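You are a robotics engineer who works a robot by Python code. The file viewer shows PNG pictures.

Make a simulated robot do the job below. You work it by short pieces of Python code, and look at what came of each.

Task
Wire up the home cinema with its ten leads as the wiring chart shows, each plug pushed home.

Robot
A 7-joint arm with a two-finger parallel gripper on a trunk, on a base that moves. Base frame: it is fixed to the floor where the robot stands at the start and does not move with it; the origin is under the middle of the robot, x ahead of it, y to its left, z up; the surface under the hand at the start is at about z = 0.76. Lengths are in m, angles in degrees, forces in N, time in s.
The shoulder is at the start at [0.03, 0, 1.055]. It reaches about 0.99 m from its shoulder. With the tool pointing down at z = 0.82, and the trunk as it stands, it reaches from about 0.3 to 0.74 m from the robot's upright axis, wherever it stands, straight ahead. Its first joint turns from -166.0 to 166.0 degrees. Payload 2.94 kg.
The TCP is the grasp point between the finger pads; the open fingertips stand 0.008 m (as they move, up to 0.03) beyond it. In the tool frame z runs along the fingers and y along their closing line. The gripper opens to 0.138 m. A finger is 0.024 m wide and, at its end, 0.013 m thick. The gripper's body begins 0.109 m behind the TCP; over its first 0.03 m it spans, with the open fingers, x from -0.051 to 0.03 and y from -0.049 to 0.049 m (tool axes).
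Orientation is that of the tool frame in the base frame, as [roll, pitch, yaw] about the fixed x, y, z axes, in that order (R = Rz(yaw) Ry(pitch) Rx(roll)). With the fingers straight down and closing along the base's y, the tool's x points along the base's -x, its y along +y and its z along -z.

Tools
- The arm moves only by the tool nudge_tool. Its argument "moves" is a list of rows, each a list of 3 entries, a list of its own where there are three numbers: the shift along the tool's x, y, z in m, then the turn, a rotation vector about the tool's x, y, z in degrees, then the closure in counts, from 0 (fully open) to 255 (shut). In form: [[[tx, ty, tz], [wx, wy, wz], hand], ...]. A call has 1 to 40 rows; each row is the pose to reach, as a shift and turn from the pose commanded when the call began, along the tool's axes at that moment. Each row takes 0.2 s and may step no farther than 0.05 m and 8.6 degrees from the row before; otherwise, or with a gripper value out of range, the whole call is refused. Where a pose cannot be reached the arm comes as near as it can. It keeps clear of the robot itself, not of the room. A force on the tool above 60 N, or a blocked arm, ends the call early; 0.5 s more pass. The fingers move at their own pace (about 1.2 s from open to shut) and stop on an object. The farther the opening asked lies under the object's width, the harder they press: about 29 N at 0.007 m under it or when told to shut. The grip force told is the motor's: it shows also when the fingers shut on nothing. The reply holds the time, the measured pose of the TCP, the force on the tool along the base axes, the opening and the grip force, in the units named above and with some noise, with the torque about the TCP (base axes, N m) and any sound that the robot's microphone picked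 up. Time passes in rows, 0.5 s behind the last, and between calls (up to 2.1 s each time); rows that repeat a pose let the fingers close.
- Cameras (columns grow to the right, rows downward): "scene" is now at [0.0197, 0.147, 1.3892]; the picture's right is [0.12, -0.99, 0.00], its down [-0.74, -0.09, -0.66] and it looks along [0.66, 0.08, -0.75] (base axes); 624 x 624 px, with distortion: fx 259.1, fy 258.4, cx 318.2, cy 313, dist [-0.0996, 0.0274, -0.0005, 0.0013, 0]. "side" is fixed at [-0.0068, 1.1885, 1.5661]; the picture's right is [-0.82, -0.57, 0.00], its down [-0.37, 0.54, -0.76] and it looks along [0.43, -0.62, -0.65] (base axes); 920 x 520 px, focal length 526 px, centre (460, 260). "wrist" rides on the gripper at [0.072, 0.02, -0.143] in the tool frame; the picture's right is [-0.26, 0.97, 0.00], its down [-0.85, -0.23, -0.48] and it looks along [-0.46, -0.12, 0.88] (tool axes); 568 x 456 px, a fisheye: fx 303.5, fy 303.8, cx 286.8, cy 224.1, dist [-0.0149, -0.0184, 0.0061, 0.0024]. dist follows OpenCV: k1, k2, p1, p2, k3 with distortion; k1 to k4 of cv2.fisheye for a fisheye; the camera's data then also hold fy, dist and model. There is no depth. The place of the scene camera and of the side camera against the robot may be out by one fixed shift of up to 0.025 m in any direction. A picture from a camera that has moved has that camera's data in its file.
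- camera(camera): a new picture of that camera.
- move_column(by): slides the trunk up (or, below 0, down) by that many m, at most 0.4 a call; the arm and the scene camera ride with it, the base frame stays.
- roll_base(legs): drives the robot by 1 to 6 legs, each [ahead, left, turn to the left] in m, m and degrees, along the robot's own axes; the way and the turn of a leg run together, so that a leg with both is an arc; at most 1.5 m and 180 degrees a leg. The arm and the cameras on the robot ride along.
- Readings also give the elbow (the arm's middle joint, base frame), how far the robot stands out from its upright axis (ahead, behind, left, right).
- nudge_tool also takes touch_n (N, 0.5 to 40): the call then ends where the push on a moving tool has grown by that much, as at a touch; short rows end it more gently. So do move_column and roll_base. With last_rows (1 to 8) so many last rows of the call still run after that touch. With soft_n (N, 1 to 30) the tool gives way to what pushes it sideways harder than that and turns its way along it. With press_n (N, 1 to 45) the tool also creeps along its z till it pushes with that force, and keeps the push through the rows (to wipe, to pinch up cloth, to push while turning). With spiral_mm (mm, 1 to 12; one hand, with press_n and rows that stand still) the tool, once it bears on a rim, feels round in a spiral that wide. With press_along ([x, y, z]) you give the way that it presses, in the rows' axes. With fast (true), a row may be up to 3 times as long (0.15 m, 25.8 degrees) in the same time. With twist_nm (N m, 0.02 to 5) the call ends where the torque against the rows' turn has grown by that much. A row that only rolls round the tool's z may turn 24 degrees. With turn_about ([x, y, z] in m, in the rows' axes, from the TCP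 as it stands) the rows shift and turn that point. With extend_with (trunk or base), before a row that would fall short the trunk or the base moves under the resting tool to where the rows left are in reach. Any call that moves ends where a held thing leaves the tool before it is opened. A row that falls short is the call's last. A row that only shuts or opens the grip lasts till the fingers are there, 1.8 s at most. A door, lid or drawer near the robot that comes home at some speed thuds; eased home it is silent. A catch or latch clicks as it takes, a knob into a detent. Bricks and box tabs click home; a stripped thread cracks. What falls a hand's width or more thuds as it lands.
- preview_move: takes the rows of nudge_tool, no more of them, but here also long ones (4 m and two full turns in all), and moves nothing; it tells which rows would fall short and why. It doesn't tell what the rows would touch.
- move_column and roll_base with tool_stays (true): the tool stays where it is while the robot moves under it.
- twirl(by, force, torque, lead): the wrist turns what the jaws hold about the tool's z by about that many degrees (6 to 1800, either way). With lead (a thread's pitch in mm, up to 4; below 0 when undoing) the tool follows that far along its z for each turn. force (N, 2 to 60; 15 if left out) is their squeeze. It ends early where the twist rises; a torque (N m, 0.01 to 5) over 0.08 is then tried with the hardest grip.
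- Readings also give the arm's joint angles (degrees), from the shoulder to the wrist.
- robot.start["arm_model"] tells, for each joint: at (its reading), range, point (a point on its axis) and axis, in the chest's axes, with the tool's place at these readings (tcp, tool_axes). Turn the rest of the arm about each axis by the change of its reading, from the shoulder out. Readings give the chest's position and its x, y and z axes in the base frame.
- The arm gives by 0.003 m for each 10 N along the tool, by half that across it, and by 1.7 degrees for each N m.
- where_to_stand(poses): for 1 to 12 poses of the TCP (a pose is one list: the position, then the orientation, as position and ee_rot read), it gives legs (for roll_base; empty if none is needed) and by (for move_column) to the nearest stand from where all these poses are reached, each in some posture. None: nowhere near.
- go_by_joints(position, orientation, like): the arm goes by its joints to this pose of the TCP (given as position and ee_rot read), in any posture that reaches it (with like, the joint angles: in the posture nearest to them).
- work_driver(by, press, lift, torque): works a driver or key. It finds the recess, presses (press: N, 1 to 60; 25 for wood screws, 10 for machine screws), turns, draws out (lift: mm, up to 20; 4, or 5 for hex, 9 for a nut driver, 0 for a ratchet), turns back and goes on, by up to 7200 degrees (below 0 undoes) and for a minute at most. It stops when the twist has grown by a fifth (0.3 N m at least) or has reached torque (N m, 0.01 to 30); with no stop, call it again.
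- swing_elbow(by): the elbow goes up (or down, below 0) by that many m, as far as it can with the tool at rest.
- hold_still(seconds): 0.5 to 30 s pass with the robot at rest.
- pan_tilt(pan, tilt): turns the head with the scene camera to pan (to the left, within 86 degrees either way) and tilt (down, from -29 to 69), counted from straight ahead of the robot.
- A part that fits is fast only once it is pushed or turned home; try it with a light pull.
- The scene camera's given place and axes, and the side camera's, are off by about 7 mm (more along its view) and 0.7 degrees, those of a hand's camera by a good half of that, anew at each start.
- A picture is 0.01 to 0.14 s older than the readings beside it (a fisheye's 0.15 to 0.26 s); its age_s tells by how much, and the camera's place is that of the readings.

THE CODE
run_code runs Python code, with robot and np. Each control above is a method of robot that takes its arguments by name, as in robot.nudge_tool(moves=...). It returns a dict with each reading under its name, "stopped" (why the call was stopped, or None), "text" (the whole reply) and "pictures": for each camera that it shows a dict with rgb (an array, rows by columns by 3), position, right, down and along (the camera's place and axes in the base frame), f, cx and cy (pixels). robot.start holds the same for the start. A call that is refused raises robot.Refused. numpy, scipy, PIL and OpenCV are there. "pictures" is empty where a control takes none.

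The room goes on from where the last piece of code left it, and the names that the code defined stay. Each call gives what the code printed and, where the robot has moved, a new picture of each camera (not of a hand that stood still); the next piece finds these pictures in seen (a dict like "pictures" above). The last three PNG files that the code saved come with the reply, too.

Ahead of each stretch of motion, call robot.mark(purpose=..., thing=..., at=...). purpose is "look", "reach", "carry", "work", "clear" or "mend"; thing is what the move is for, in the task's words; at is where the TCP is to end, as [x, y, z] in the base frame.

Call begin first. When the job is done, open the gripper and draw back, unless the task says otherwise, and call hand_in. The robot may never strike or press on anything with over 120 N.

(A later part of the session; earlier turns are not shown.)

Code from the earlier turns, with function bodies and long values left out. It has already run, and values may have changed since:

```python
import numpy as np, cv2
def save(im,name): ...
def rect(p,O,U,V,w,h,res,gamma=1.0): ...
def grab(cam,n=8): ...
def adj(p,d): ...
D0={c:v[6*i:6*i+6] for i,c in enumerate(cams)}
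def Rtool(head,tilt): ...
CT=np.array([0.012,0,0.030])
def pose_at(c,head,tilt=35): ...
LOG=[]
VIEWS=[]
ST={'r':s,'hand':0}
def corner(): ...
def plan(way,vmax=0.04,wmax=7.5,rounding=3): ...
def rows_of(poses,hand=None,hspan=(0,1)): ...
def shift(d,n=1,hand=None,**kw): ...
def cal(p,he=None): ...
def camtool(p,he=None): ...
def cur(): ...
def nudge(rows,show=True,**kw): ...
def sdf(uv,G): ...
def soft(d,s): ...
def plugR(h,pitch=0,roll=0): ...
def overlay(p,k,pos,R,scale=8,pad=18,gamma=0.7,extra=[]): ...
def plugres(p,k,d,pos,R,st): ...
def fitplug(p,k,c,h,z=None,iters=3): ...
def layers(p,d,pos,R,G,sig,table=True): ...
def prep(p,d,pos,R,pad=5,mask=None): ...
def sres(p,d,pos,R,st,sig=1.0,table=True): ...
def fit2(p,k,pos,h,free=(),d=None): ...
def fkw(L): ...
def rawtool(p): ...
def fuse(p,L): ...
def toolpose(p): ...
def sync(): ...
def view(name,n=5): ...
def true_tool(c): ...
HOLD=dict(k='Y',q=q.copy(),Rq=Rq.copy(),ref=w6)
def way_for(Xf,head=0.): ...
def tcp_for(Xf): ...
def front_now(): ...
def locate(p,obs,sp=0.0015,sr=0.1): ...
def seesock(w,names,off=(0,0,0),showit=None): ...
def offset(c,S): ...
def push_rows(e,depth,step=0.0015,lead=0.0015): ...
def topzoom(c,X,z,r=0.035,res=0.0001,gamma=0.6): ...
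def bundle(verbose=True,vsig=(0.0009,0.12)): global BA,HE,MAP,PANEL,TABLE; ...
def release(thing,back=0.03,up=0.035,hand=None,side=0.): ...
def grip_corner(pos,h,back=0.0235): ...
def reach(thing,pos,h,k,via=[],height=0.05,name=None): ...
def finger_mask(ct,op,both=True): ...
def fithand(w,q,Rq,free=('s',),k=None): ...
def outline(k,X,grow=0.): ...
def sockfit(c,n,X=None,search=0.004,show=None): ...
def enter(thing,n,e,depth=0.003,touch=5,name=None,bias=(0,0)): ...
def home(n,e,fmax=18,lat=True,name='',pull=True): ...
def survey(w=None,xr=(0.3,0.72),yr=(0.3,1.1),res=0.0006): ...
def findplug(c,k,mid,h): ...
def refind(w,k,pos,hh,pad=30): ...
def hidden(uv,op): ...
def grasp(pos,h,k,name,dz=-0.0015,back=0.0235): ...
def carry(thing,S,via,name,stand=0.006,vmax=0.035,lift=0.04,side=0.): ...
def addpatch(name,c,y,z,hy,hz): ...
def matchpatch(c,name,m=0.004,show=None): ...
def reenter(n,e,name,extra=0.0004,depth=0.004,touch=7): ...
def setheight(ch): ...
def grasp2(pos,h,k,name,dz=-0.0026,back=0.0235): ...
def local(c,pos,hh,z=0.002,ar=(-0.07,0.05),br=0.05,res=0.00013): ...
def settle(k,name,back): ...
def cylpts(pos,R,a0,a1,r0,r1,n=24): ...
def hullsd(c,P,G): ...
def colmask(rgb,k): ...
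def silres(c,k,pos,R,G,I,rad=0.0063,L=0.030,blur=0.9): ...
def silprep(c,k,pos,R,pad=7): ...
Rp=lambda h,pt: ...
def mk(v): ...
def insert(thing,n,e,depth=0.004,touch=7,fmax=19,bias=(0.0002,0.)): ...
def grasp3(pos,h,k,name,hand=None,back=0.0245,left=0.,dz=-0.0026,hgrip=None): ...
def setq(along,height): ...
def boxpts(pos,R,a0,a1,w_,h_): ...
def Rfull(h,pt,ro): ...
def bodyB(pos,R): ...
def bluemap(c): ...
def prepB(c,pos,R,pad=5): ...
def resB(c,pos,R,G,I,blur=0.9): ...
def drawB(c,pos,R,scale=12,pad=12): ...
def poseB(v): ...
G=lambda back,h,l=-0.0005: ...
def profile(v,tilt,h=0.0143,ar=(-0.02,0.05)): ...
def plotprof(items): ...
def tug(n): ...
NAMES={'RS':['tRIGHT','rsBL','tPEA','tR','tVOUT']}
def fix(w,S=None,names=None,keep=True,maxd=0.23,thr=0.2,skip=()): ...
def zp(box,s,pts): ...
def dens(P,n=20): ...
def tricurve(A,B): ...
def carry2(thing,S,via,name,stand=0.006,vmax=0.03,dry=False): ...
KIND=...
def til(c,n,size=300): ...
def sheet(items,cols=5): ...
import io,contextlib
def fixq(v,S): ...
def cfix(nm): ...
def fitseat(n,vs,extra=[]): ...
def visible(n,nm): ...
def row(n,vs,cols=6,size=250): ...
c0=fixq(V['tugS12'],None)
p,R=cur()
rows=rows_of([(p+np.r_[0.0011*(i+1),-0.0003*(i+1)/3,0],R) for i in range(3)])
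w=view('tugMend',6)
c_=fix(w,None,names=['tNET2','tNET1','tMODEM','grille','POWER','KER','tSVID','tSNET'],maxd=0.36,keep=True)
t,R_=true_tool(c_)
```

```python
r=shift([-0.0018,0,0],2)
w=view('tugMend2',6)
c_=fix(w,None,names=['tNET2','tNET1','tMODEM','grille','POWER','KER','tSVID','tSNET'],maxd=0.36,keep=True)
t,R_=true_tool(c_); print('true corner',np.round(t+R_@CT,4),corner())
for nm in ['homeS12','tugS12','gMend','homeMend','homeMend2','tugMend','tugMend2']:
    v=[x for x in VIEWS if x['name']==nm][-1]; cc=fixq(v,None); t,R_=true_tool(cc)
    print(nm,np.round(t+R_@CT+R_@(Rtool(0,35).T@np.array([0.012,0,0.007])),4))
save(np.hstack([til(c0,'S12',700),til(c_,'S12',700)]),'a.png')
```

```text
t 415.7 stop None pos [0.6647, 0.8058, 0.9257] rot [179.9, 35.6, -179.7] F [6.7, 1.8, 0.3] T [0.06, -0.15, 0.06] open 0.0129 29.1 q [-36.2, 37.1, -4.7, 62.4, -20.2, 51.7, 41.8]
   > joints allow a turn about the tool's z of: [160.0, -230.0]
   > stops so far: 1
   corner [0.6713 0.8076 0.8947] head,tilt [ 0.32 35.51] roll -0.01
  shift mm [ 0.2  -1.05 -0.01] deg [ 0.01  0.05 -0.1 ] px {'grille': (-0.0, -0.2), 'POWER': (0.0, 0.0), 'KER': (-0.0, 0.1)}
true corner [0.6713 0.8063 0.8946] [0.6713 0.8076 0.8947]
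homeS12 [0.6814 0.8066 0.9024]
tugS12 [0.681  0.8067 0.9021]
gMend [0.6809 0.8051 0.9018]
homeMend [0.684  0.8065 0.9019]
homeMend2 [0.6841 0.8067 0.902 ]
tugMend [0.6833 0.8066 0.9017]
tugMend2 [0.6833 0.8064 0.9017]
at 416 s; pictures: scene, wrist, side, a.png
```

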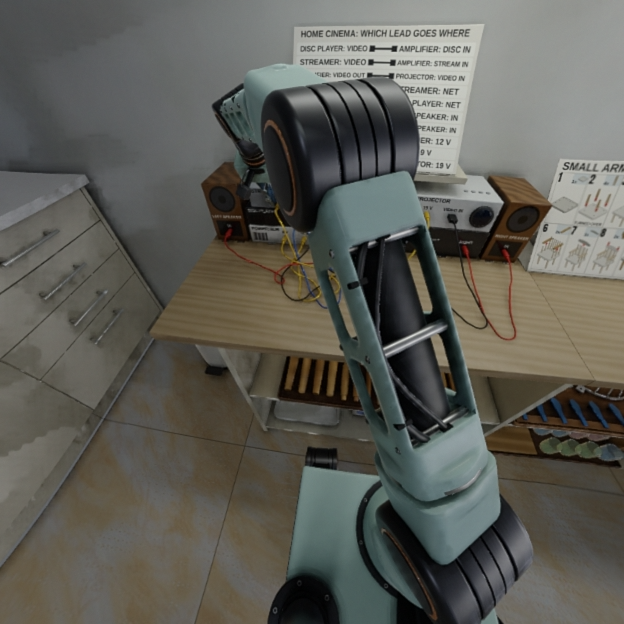

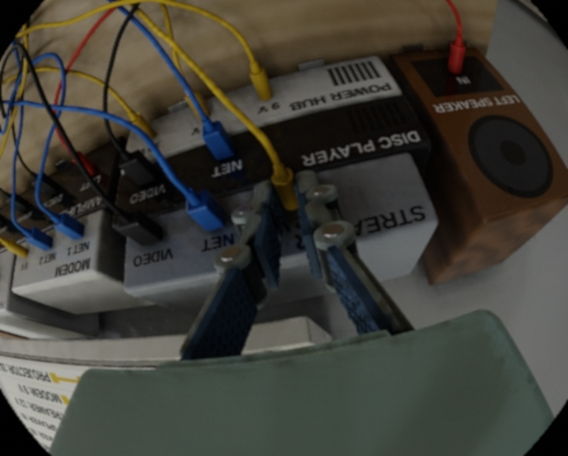

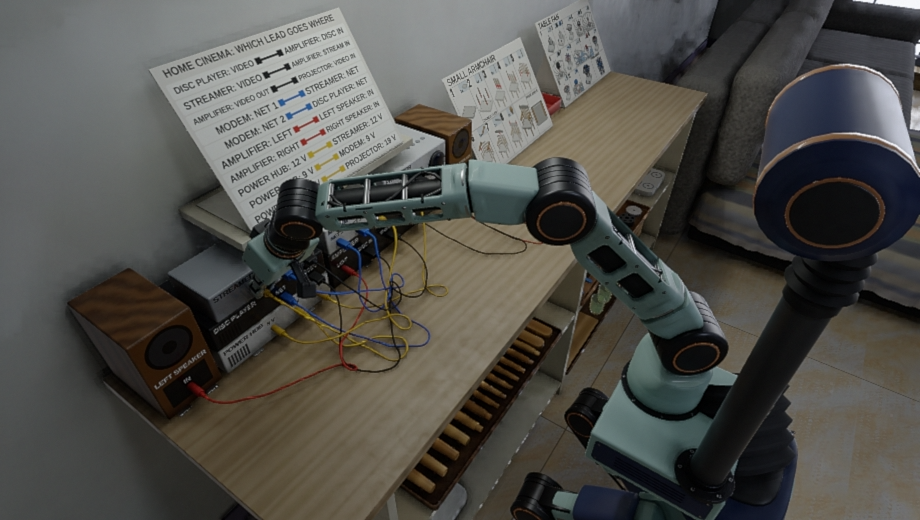

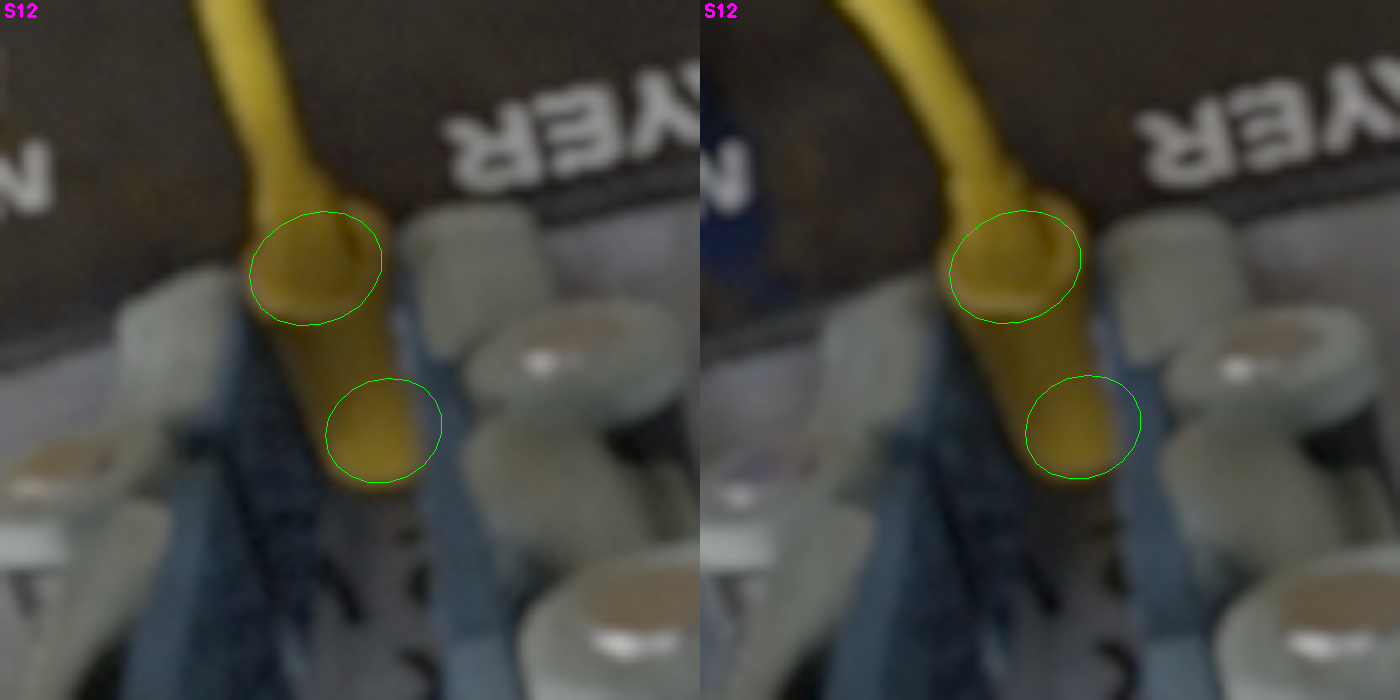

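```python
V={v['name']:v for v in VIEWS}
T=[]
for nm in ['homeS12','tugS12','gMend','homeMend2','tugMend','tugMend2']:
    c=fixq(V[nm],None)
    im=rect(c,np.array([0.703,0.8063+0.018,0.9019]),np.array([0,-1.,0]),np.array([-1.,0,0]),0.036,0.075,0.00014,0.6).copy()
    for x in (0.693,0.683,0.673,0.663,0.653):
        v=int((0.703-x)/0.00014); cv2.line(im,(0,v),(im.shape[1],v),(0,255,0),1)
    u=int(0.018/0.00014); cv2.line(im,(u,0),(u,im.shape[0]),(255,0,255),1)
    cv2.putText(im,nm,(4,16),0,0.55,(255,0,255),2); T.append(im)
save(np.hstack(T),'a.png')
for M in LOG:
    if 19<M['clock']<28: print(M['clock'],M['position'],M['force'],M['torque'],(M['stopped'] or '')[:40])
for M in LOG:
    if 38<M['clock']<43 or M['clock']>411: print(M['clock'],M['position'],M['ee_rot'],M['force'],M['torque'])
```

```text
20.0 [0.6356, 0.7394, 0.8137] [0.0, 0.5, -0.8] [0.03, -0.02, 0.01] 
21.1 [0.6493, 0.7402, 0.8104] [0.1, 0.2, -1.1] [-0.01, 0.01, -0.02] 
23.0 [0.6551, 0.7415, 0.8112] [-0.5, 0.4, -0.2] [-0.02, 0.01, -0.04] stopped in row 7: the force on the tool 
23.6 [0.6562, 0.7409, 0.8126] [-1.4, -0.1, -1.7] [-0.03, 0.07, -0.03] 
25.6 [0.6605, 0.7412, 0.8144] [-16.5, -0.2, -0.3] [-0.02, 0.41, -0.03] 
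26.4 [0.6601, 0.7412, 0.8141] [0.4, -0.3, -2.6] [-0.02, 0.03, -0.04] 
26.8 [0.6603, 0.7408, 0.814] [6.2, -0.8, -1.5] [-0.03, -0.19, 0.03] 
38.4 [0.6455, 0.8051, 0.9276] [-179.6, 34.9, -179.6] [-0.2, -0.4, -0.9] [0.03, -0.03, 0.0]
39.7 [0.6557, 0.8064, 0.9265] [-179.7, 34.7, -179.7] [-4.8, 0.4, -0.5] [0.0, 0.12, 0.02]
41.3 [0.6625, 0.8056, 0.927] [-179.7, 33.9, -179.6] [-16.8, -0.9, 0.6] [-0.05, 0.38, 0.05]
42.2 [0.6617, 0.8063, 0.9252] [-179.8, 35.3, -179.7] [7.0, 0.7, -1.9] [0.04, -0.11, 0.09]
411.9 [0.6617, 0.804, 0.9257] [-179.8, 35.1, -179.6] [-0.1, 0.8, 0.2] [-0.02, 0.0, 0.02]
413.6 [0.6644, 0.8076, 0.927] [-179.5, 34.2, -179.6] [-14.1, -2.8, -0.3] [-0.1, 0.31, -0.07]
414.3 [0.6647, 0.8077, 0.9273] [-179.4, 33.8, -179.5] [-20.7, -4.5, -0.7] [-0.12, 0.5, -0.05]
415.2 [0.664, 0.8074, 0.9265] [-179.8, 35.2, -179.8] [2.4, 0.8, -0.4] [0.0, 0.01, 0.03]
415.7 [0.6647, 0.8058, 0.9257] [179.9, 35.6, -179.7] [6.7, 1.8, 0.3] [0.06, -0.15, 0.06]
at 416 s; pictures: a.png
```

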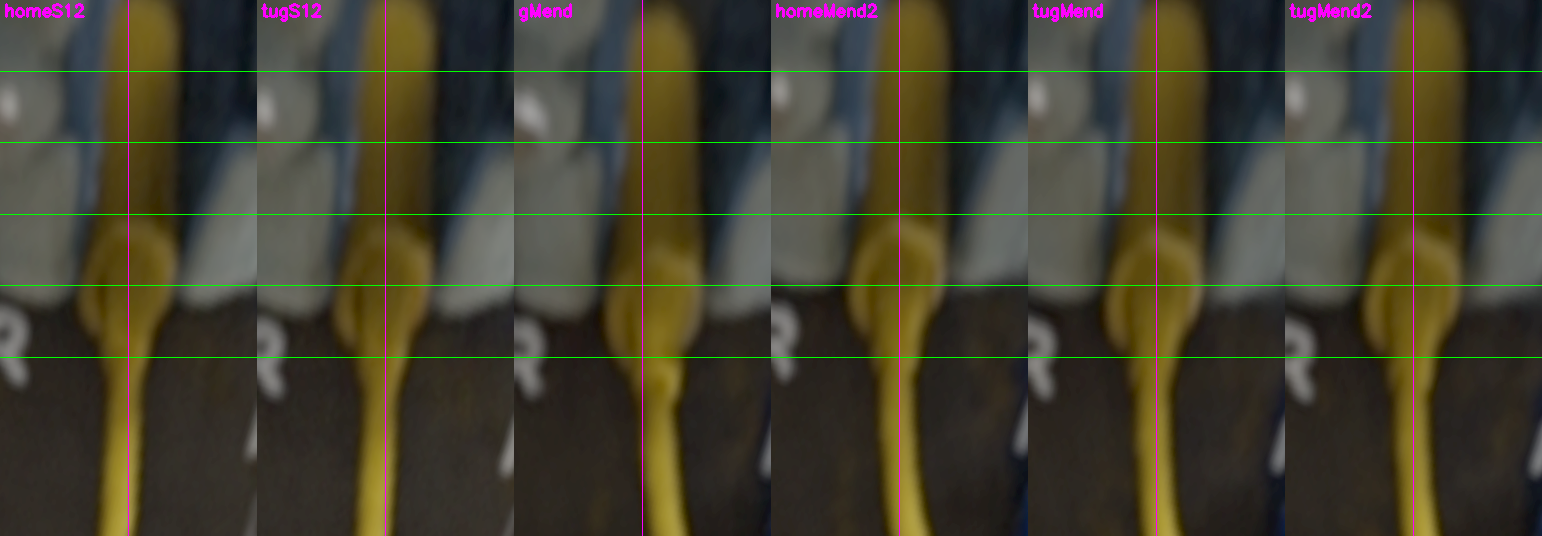

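```python
cc=fixq(V['tugMend'],None); t,R_=true_tool(cc)
HOLD.clear(); HOLD.update(k='Y',q=R_.T@(MAP['S12']+[-0.0003,0,0]-t),Rq=R_.T@np.eye(3),ref=V['tugMend'])
print('q-CT in plug axes',np.round(HOLD['Rq'].T@(HOLD['q']-CT)*1e3,1))
NAMES['S12']=['grille','POWER','KER','tSVID','tNET1','tMODEM']
robot.mark(purpose='mend',thing='yellow 12 V lead',at=tcp_for(MAP['S12']+[-0.012,0,0]))
p,R=cur()
rows=rows_of([(p+np.r_[-0.0015*(i+1),0,0],R) for i in range(6)])
r=nudge(rows,touch_n=12)
w=view('outMend',6)
c_=fix(w,None,names=['tNET2','tNET1','tMODEM','grille','POWER','KER','tSVID','tSNET'],maxd=0.36,keep=True); e=offset(c_,MAP['S12'])
save(np.hstack([overlay(camtool(w_),HOLD['k'],HOLD['q'],HOLD['Rq'],9,20,0.55) for w_ in (HOLD['ref'],w)]),'g.png')
```

```text
q-CT in plug axes [21.4 -0.2  7.2]
t 417.4 stop None pos [0.6518, 0.8067, 0.9259] rot [-179.8, 35.1, -179.7] F [0.1, -0.8, -0.1] T [0.01, -0.01, -0.01] open 0.0129 28.6 q [-37.0, 35.5, -4.9, 65.1, -20.6, 51.4, 42.8]
   > joints allow a turn about the tool's z of: [160.0, -230.0]
   > heard: pop
   > stops so far: 1
   corner [0.6587 0.8073 0.8943] head,tilt [ 0.21 35.11] roll -0.16
  shift mm [ 1.07 -0.89  0.77] deg [-0.13  0.01 -0.05] px {'tNET1': (-0.0, 0.1), 'grille': (0.1, -0.1), 'POWER': (0.1, -0.0), 'KER': (-0.2, 0.1)}
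  nose-socket mm [-2.87 -0.47  0.33] plug roll,pitch(down+),yaw [-0.14  0.02  0.05]
at 417 s; pictures: scene, wrist, side, g.png
```

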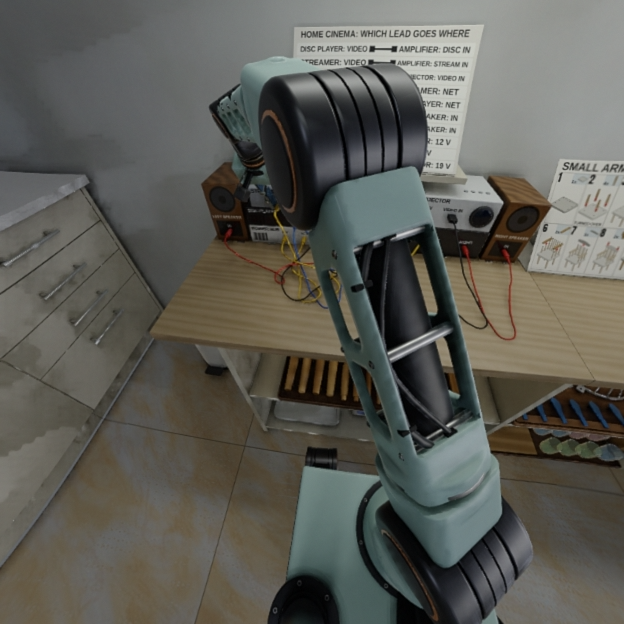

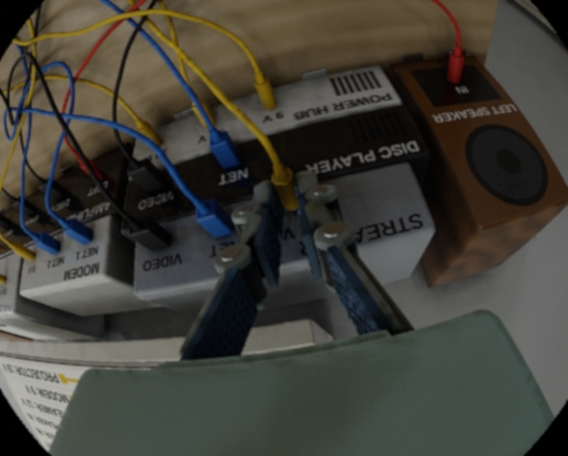

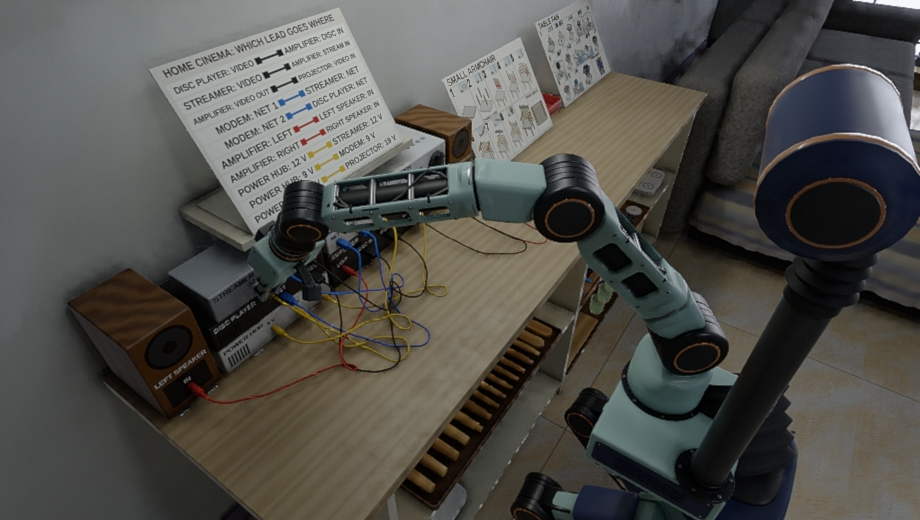

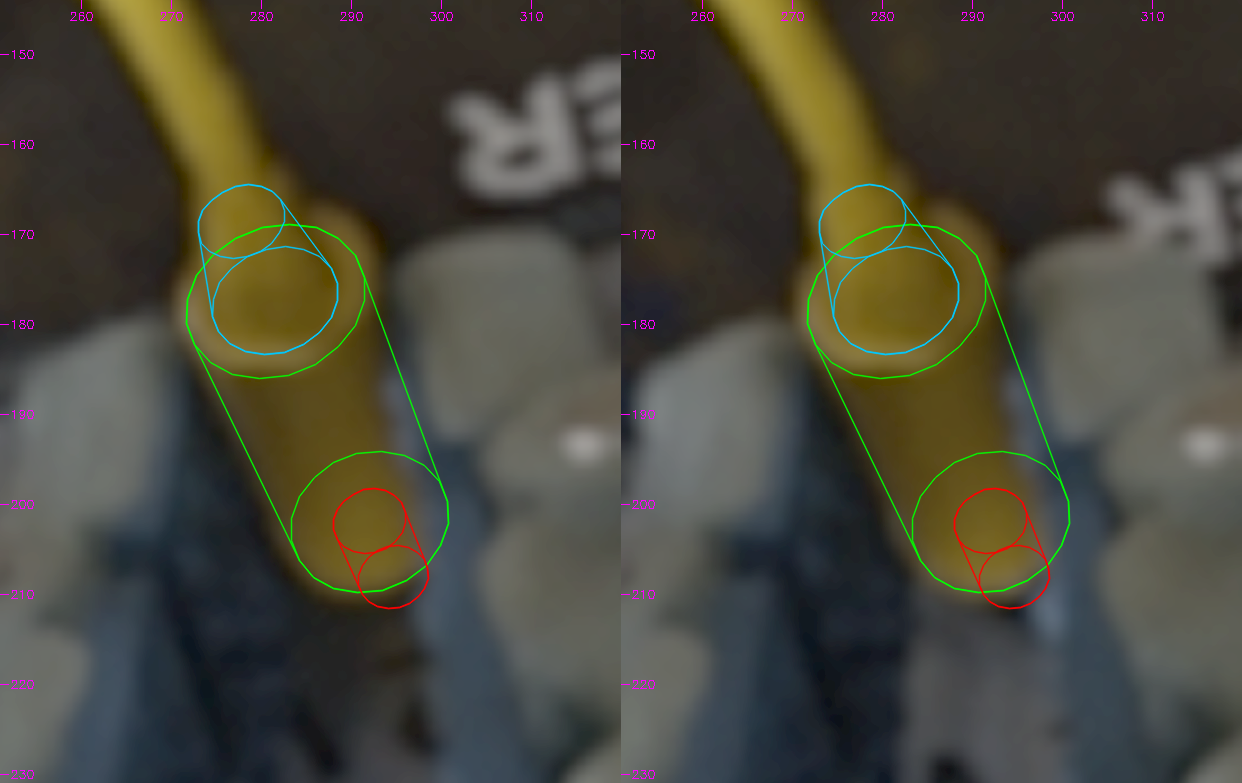

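```python
_mark=robot.mark
robot.mark(purpose='mend',thing='yellow 12 V lead',at=tcp_for(MAP['S12']))
e2=np.array(e)*[1,0.5,0.5]
r=nudge(push_rows(e2,0.004,0.0017,0.002),touch_n=7); w=view('inS12b',4); c_=fix(w,MAP['S12'],skip=('S12',),maxd=0.36); e=offset(c_,MAP['S12'])
if e[0]>0.0012 and np.abs(e[1:]).max()<0.0012:
    r,e=home('S12',e,19,name='b')
else: print('NOT CLEARLY IN')
```

```text
t 418.8 stop None pos [0.6567, 0.8064, 0.9254] rot [-179.7, 34.9, -179.8] F [-3.5, -0.1, 0.4] T [-0.02, 0.12, 0.0] open 0.0129 28.8 q [-36.5, 36.7, -4.7, 63.0, -20.2, 52.4, 42.1]
   > joints allow a turn about the tool's z of: [160.0, -230.0]
   > stops so far: 1
   corner [0.6641 0.8063 0.8946] head,tilt [ 0.06 34.86] roll -0.24
  shift mm [-0.24  0.52  0.59] deg [-0.09  0.01  0.02] px {'grille': (0.1, -0.0), 'POWER': (0.1, -0.0), 'KER': (-0.2, 0.0), 'tNET1': (-0.0, 0.1)}
  nose-socket mm [1.24 0.1  0.36] plug roll,pitch(down+),yaw [-0.19  0.27 -0.03]
t 420.6 stop None pos [0.6641, 0.8061, 0.9255] rot [-179.7, 34.1, -179.8] F [-17.4, -3.7, 1.5] T [-0.1, 0.42, -0.08] open 0.0129 28.6 q [-35.4, 38.9, -4.0, 58.9, -19.2, 54.8, 40.4]
   > joints allow a turn about the tool's z of: [160.0, -230.0]
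   > heard: snap
   > stops so far: 1
   corner [0.6712 0.8068 0.8949] head,tilt [ 0.08 34.08] roll -0.39
  shift mm [ 0.7  -0.18  0.14] deg [ 0.01 -0.01 -0.03] px {'grille': (-0.0, -0.1), 'POWER': (0.0, 0.0), 'KER': (-0.0, 0.0)}
  nose-socket mm [ 9.41 -0.03 -0.21] plug roll,pitch(down+),yaw [-0.23  1.02 -0.07]
t 421.6 stop None pos [0.6644, 0.806, 0.9262] rot [179.9, 35.3, -179.7] F [2.5, 0.8, 1.9] T [0.0, -0.09, 0.06] open 0.0129 29.1 q [-36.1, 37.4, -4.7, 62.0, -20.1, 52.1, 41.7]
   > joints allow a turn about the tool's z of: [160.0, -230.0]
   > stops so far: 1
   corner [0.6714 0.8059 0.8934] head,tilt [ 0.28 35.29] roll -0.05
  shift mm [0.2  0.31 1.  ] deg [ 0.07  0.02 -0.04] px {'grille': (-0.0, -0.2), 'POWER': (0.1, 0.1), 'KER': (-0.0, 0.1)}
  nose-socket mm [ 8.95 -0.25 -0.24] plug roll,pitch(down+),yaw [ 0.17 -0.16  0.14]
at 422 s; pictures: scene, wrist, side, g.png
```

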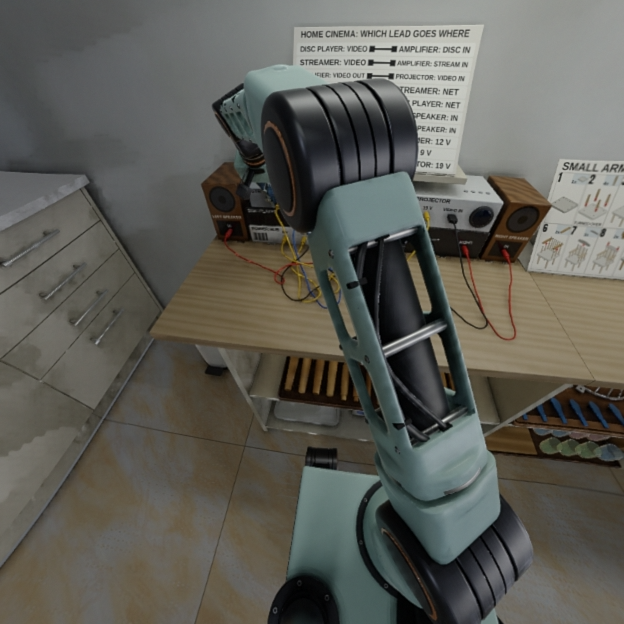

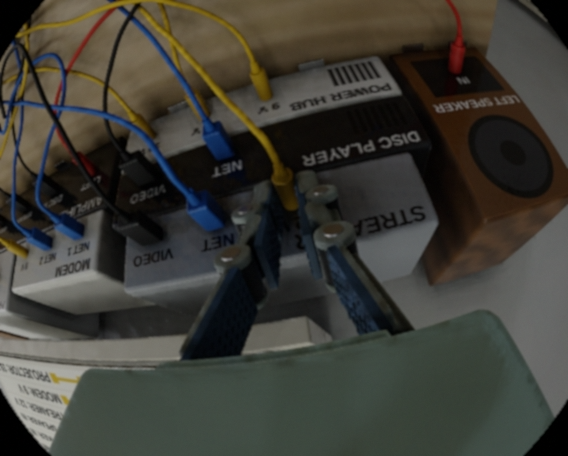

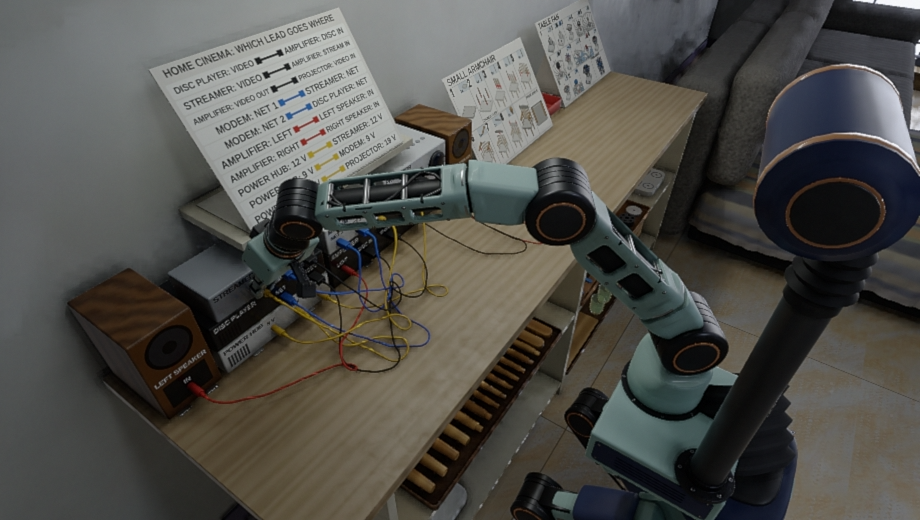

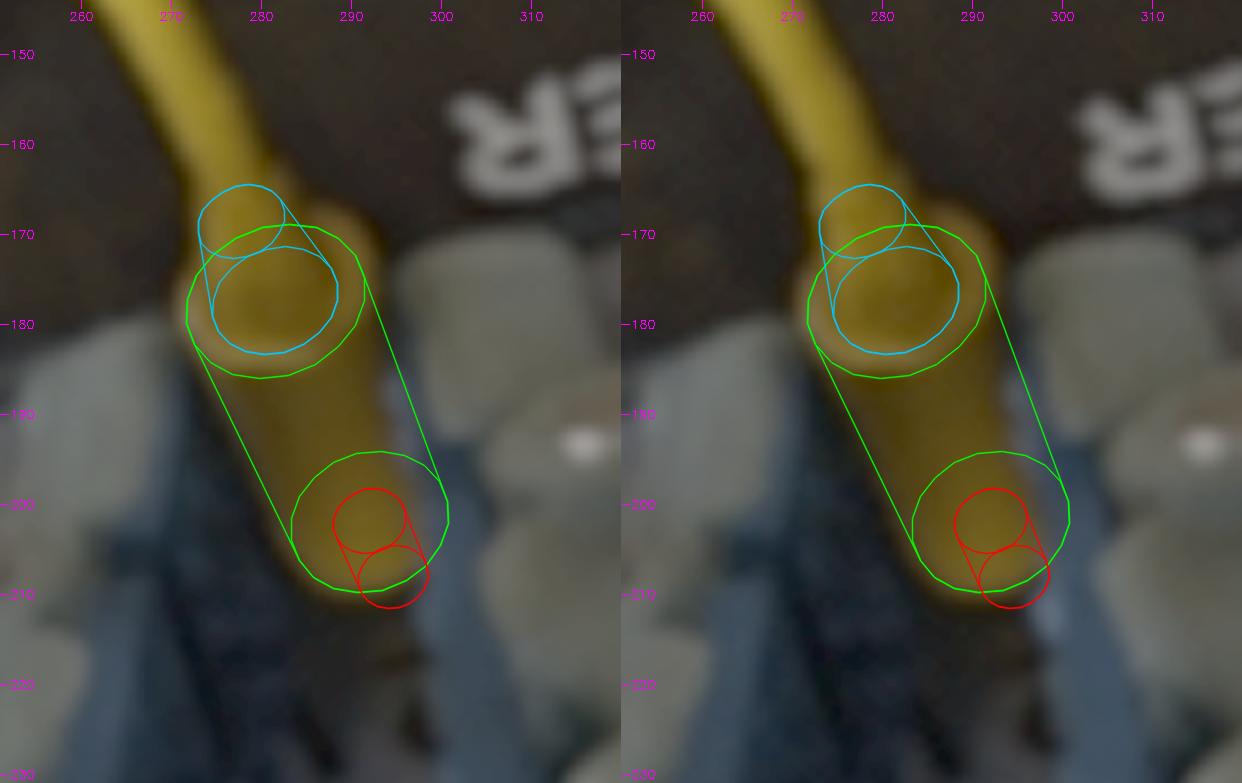

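```python
c=corner(); p,R=cur()
end=(0.535,0.775,0.965,0,35)
robot.mark(purpose='clear',thing='yellow 12 V lead',at=[float(x) for x in pose_at(end[:3],0,35)[0]])
ST['hand']=207
rows=[[[0.,0.,0.],[0.,0.,0.],207]]
mv=rows_of(plan([(c[0]-0.035,c[1],c[2]+0.04,0,35),(0.585,0.797,0.955,0,35),end],0.021))
n=len(mv)
for i,r_ in enumerate(mv):
    r_[2]=207 if i<3 else int(round(207*(1-min(1,(i-2)/(n-4)))))
rows+=mv
print([r_[2] for r_ in rows]); pv=robot.preview_move(moves=rows); print(pv['text'])
if 'every row is in reach' in pv['text']:
    r=nudge(rows); ST['hand']=0
    w=view('final2',10); V['final2']=w
    cf2=fix(w,None,names=['tNET2','tNET1','t9V','tMODEM','grille','POWER','KER','tSVID','tSNET'],keep=False,maxd=0.45)
    sd=adj(grab('side',12),D0['side'])
    save(sheet([(cf2,n_) for n_ in ['S12','SNET','SVID','DNET','DVID','H9','H12','H19','LS','ALEFT','MN1','MN2','M9','ADISC','ASTR']]),'a.png')
    save(sheet([(sd,n_) for n_ in KIND]),'b.png')
```

```text
[207, 207, 207, 207, 177, 148, 118, 89, 59, 30, 0, 0]
every row is in reach
t 424.6 stop None pos [0.5262, 0.7766, 0.9974] rot [179.6, 34.4, 179.6] F [0.0, 0.6, 0.2] T [-0.02, 0.01, -0.01] open 0.1377 0.0 q [-44.0, 14.0, -5.4, 85.7, -24.3, 55.1, 49.4]
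   > joints allow a turn about the tool's z of: [130.0, -230.0]
   > stops so far: 1
   corner [0.5327 0.7759 0.965 ] head,tilt [-0.28 34.45] roll 0.24
  shift mm [0.54 0.   1.94] deg [-0.04 -0.11  0.05] px {'grille': (0.2, 0.0), 'KER': (-0.1, -0.1), 'tSNET': (-0.0, 0.1)}
at 425 s; pictures: scene, wrist, side, a.png, b.png
```

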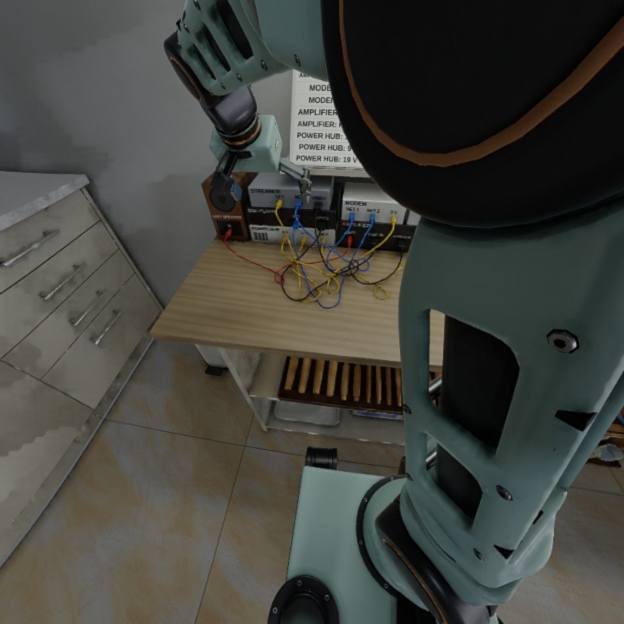

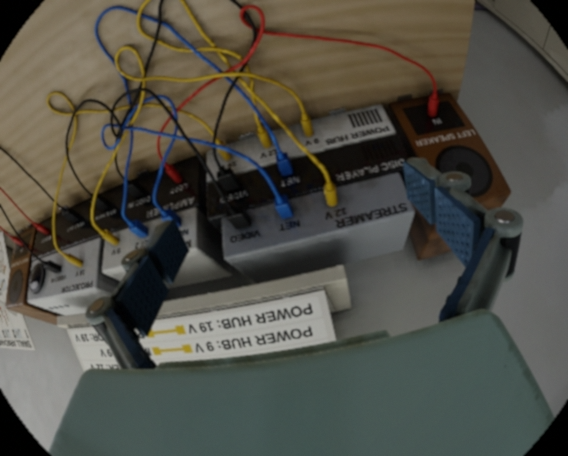

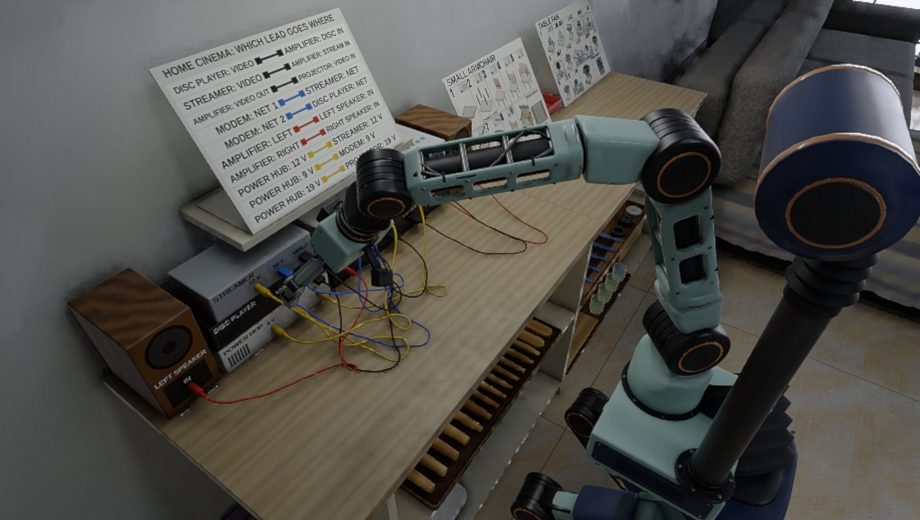

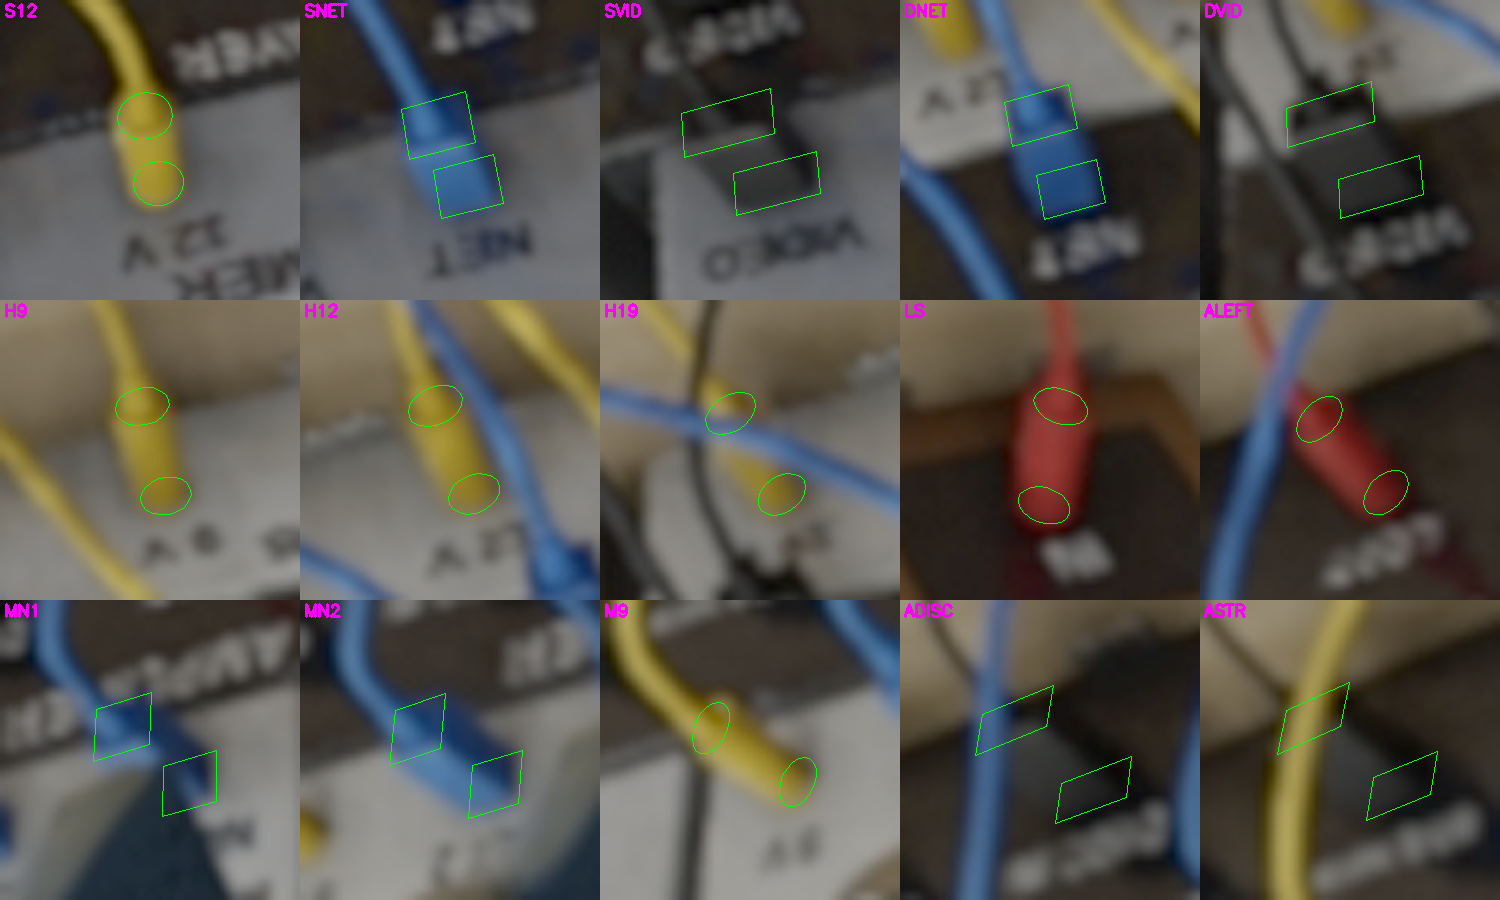

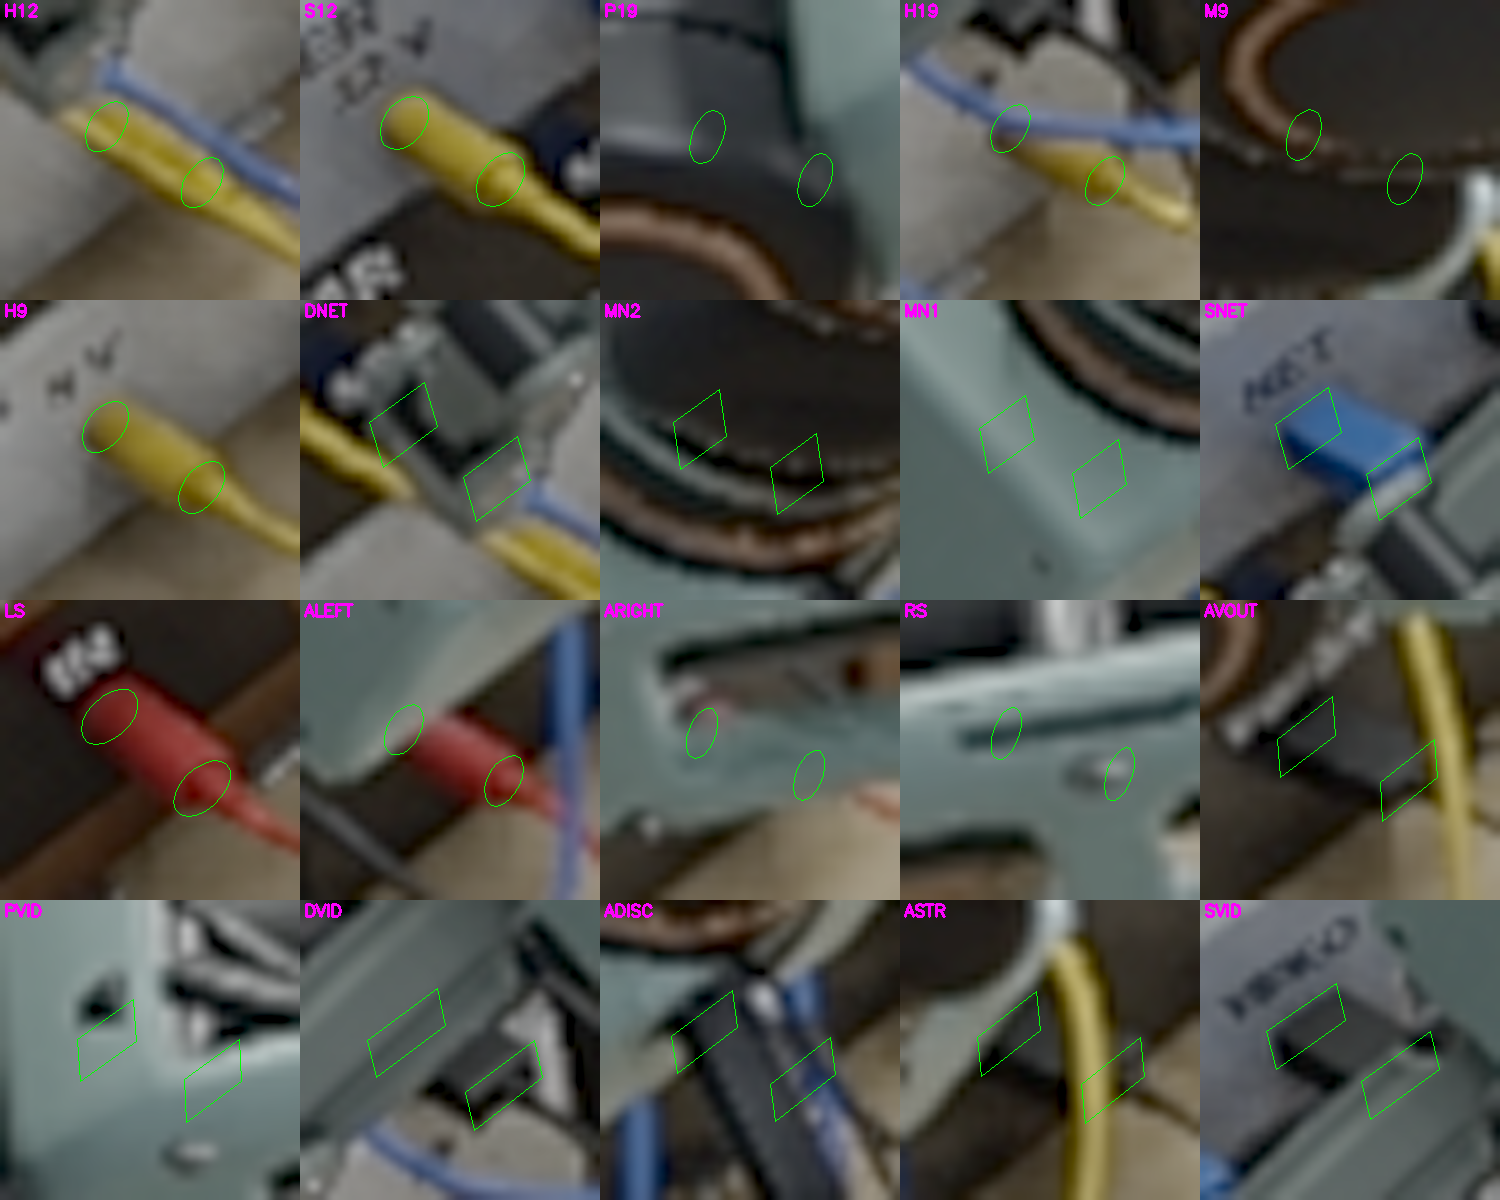

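```python
V={v['name']:v for v in VIEWS}
for n in KIND:
    a='home'+n if 'home'+n in V else 'inH12c'; b='tug'+n if 'tug'+n in V else 'pullH12b'
    if n=='S12': a='homeS12b'
    out=[]
    for nm in (a,b):
        with contextlib.redirect_stdout(io.StringIO()):
            try: cc=fix(V[nm],MAP[n],skip=(n,),keep=False)
            except Exception as ex: cc=cal(V[nm])
        t,R_=true_tool(cc); out.append((t+R_@CT+R_@(Rtool(0,35).T@np.array([0.012,0,0.007])))[0])
    print('%-7s push %.4f pull %.4f give %.1f mm'%(n,out[0],out[1],(out[0]-out[1])*1e3))
print([(L['clock'],l) for L in LOG for l in L['text'].split('\n') if 'heard' in l and 'snap' not in l])
print(max(np.linalg.norm(L['force']) for L in LOG))
s0=robot.start['pictures']['side']['rgb']; s1=sd['rgb']
save(np.vstack([np.asarray(s0,np.uint8),np.asarray(np.clip(s1,0,255),np.uint8)]),'a.png')
```

```text
H12     push 0.6797 pull 0.6798 give -0.1 mm
S12     push 0.6840 pull 0.6835 give 0.5 mm
P19     push 0.6852 pull 0.6851 give 0.1 mm
H19     push 0.6839 pull 0.6842 give -0.3 mm
M9      push 0.6798 pull 0.6802 give -0.4 mm
H9      push 0.6829 pull 0.6831 give -0.2 mm
DNET    push 0.6804 pull 0.6804 give -0.0 mm
MN2     push 0.6831 pull 0.6830 give 0.1 mm
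MN1     push 0.6833 pull 0.6834 give -0.1 mm
SNET    push 0.6780 pull 0.6777 give 0.2 mm
LS      push 0.6806 pull 0.6808 give -0.2 mm
ALEFT   push 0.6771 pull 0.6768 give 0.4 mm
ARIGHT  push 0.6806 pull 0.6809 give -0.3 mm
RS      push 0.6813 pull 0.6815 give -0.2 mm
AVOUT   push 0.6824 pull 0.6825 give -0.0 mm
PVID    push 0.6772 pull 0.6773 give -0.0 mm
DVID    push 0.6794 pull 0.6794 give 0.0 mm
ADISC   push 0.6792 pull 0.6787 give 0.5 mm
ASTR    push 0.6774 pull 0.6777 give -0.3 mm
SVID    push 0.6776 pull 0.6774 give 0.2 mm
[(417.4, 'heard: pop')]
21.195046591125955
at 425 s; pictures: a.png
```

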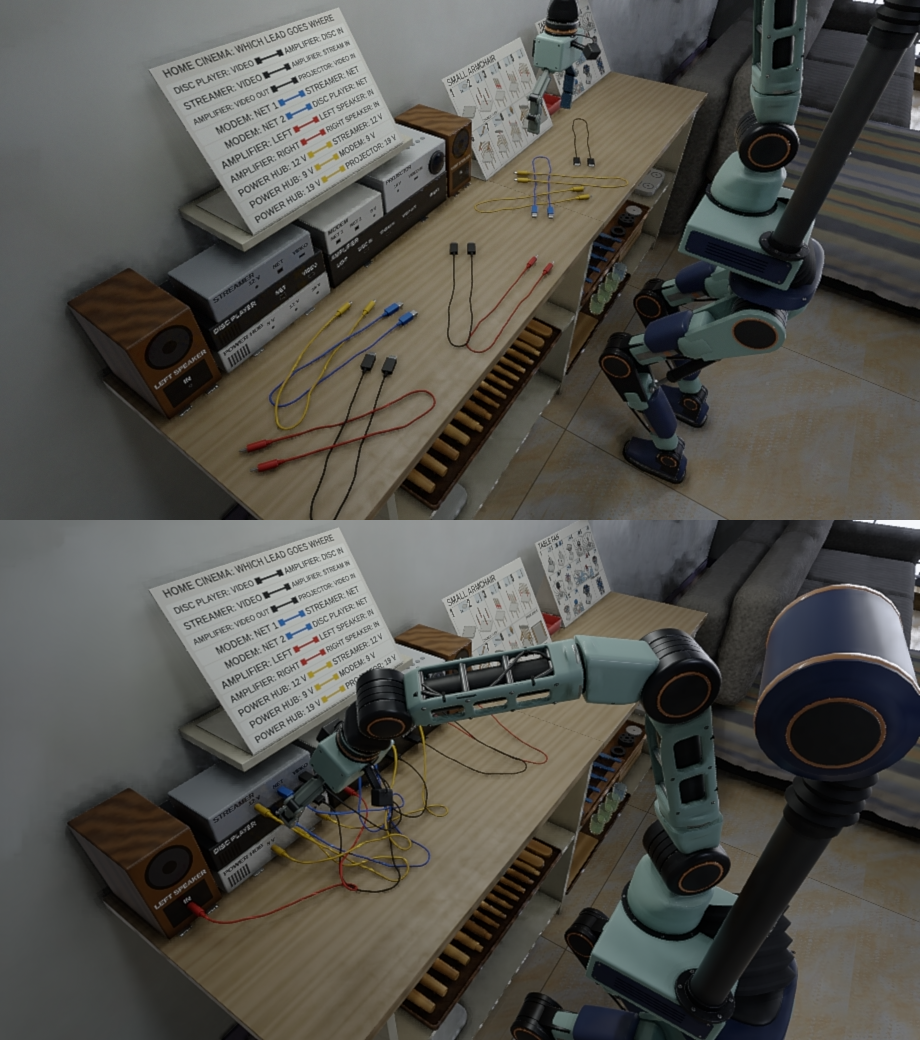

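Request:
hand_in()

```text
Handed in.
```

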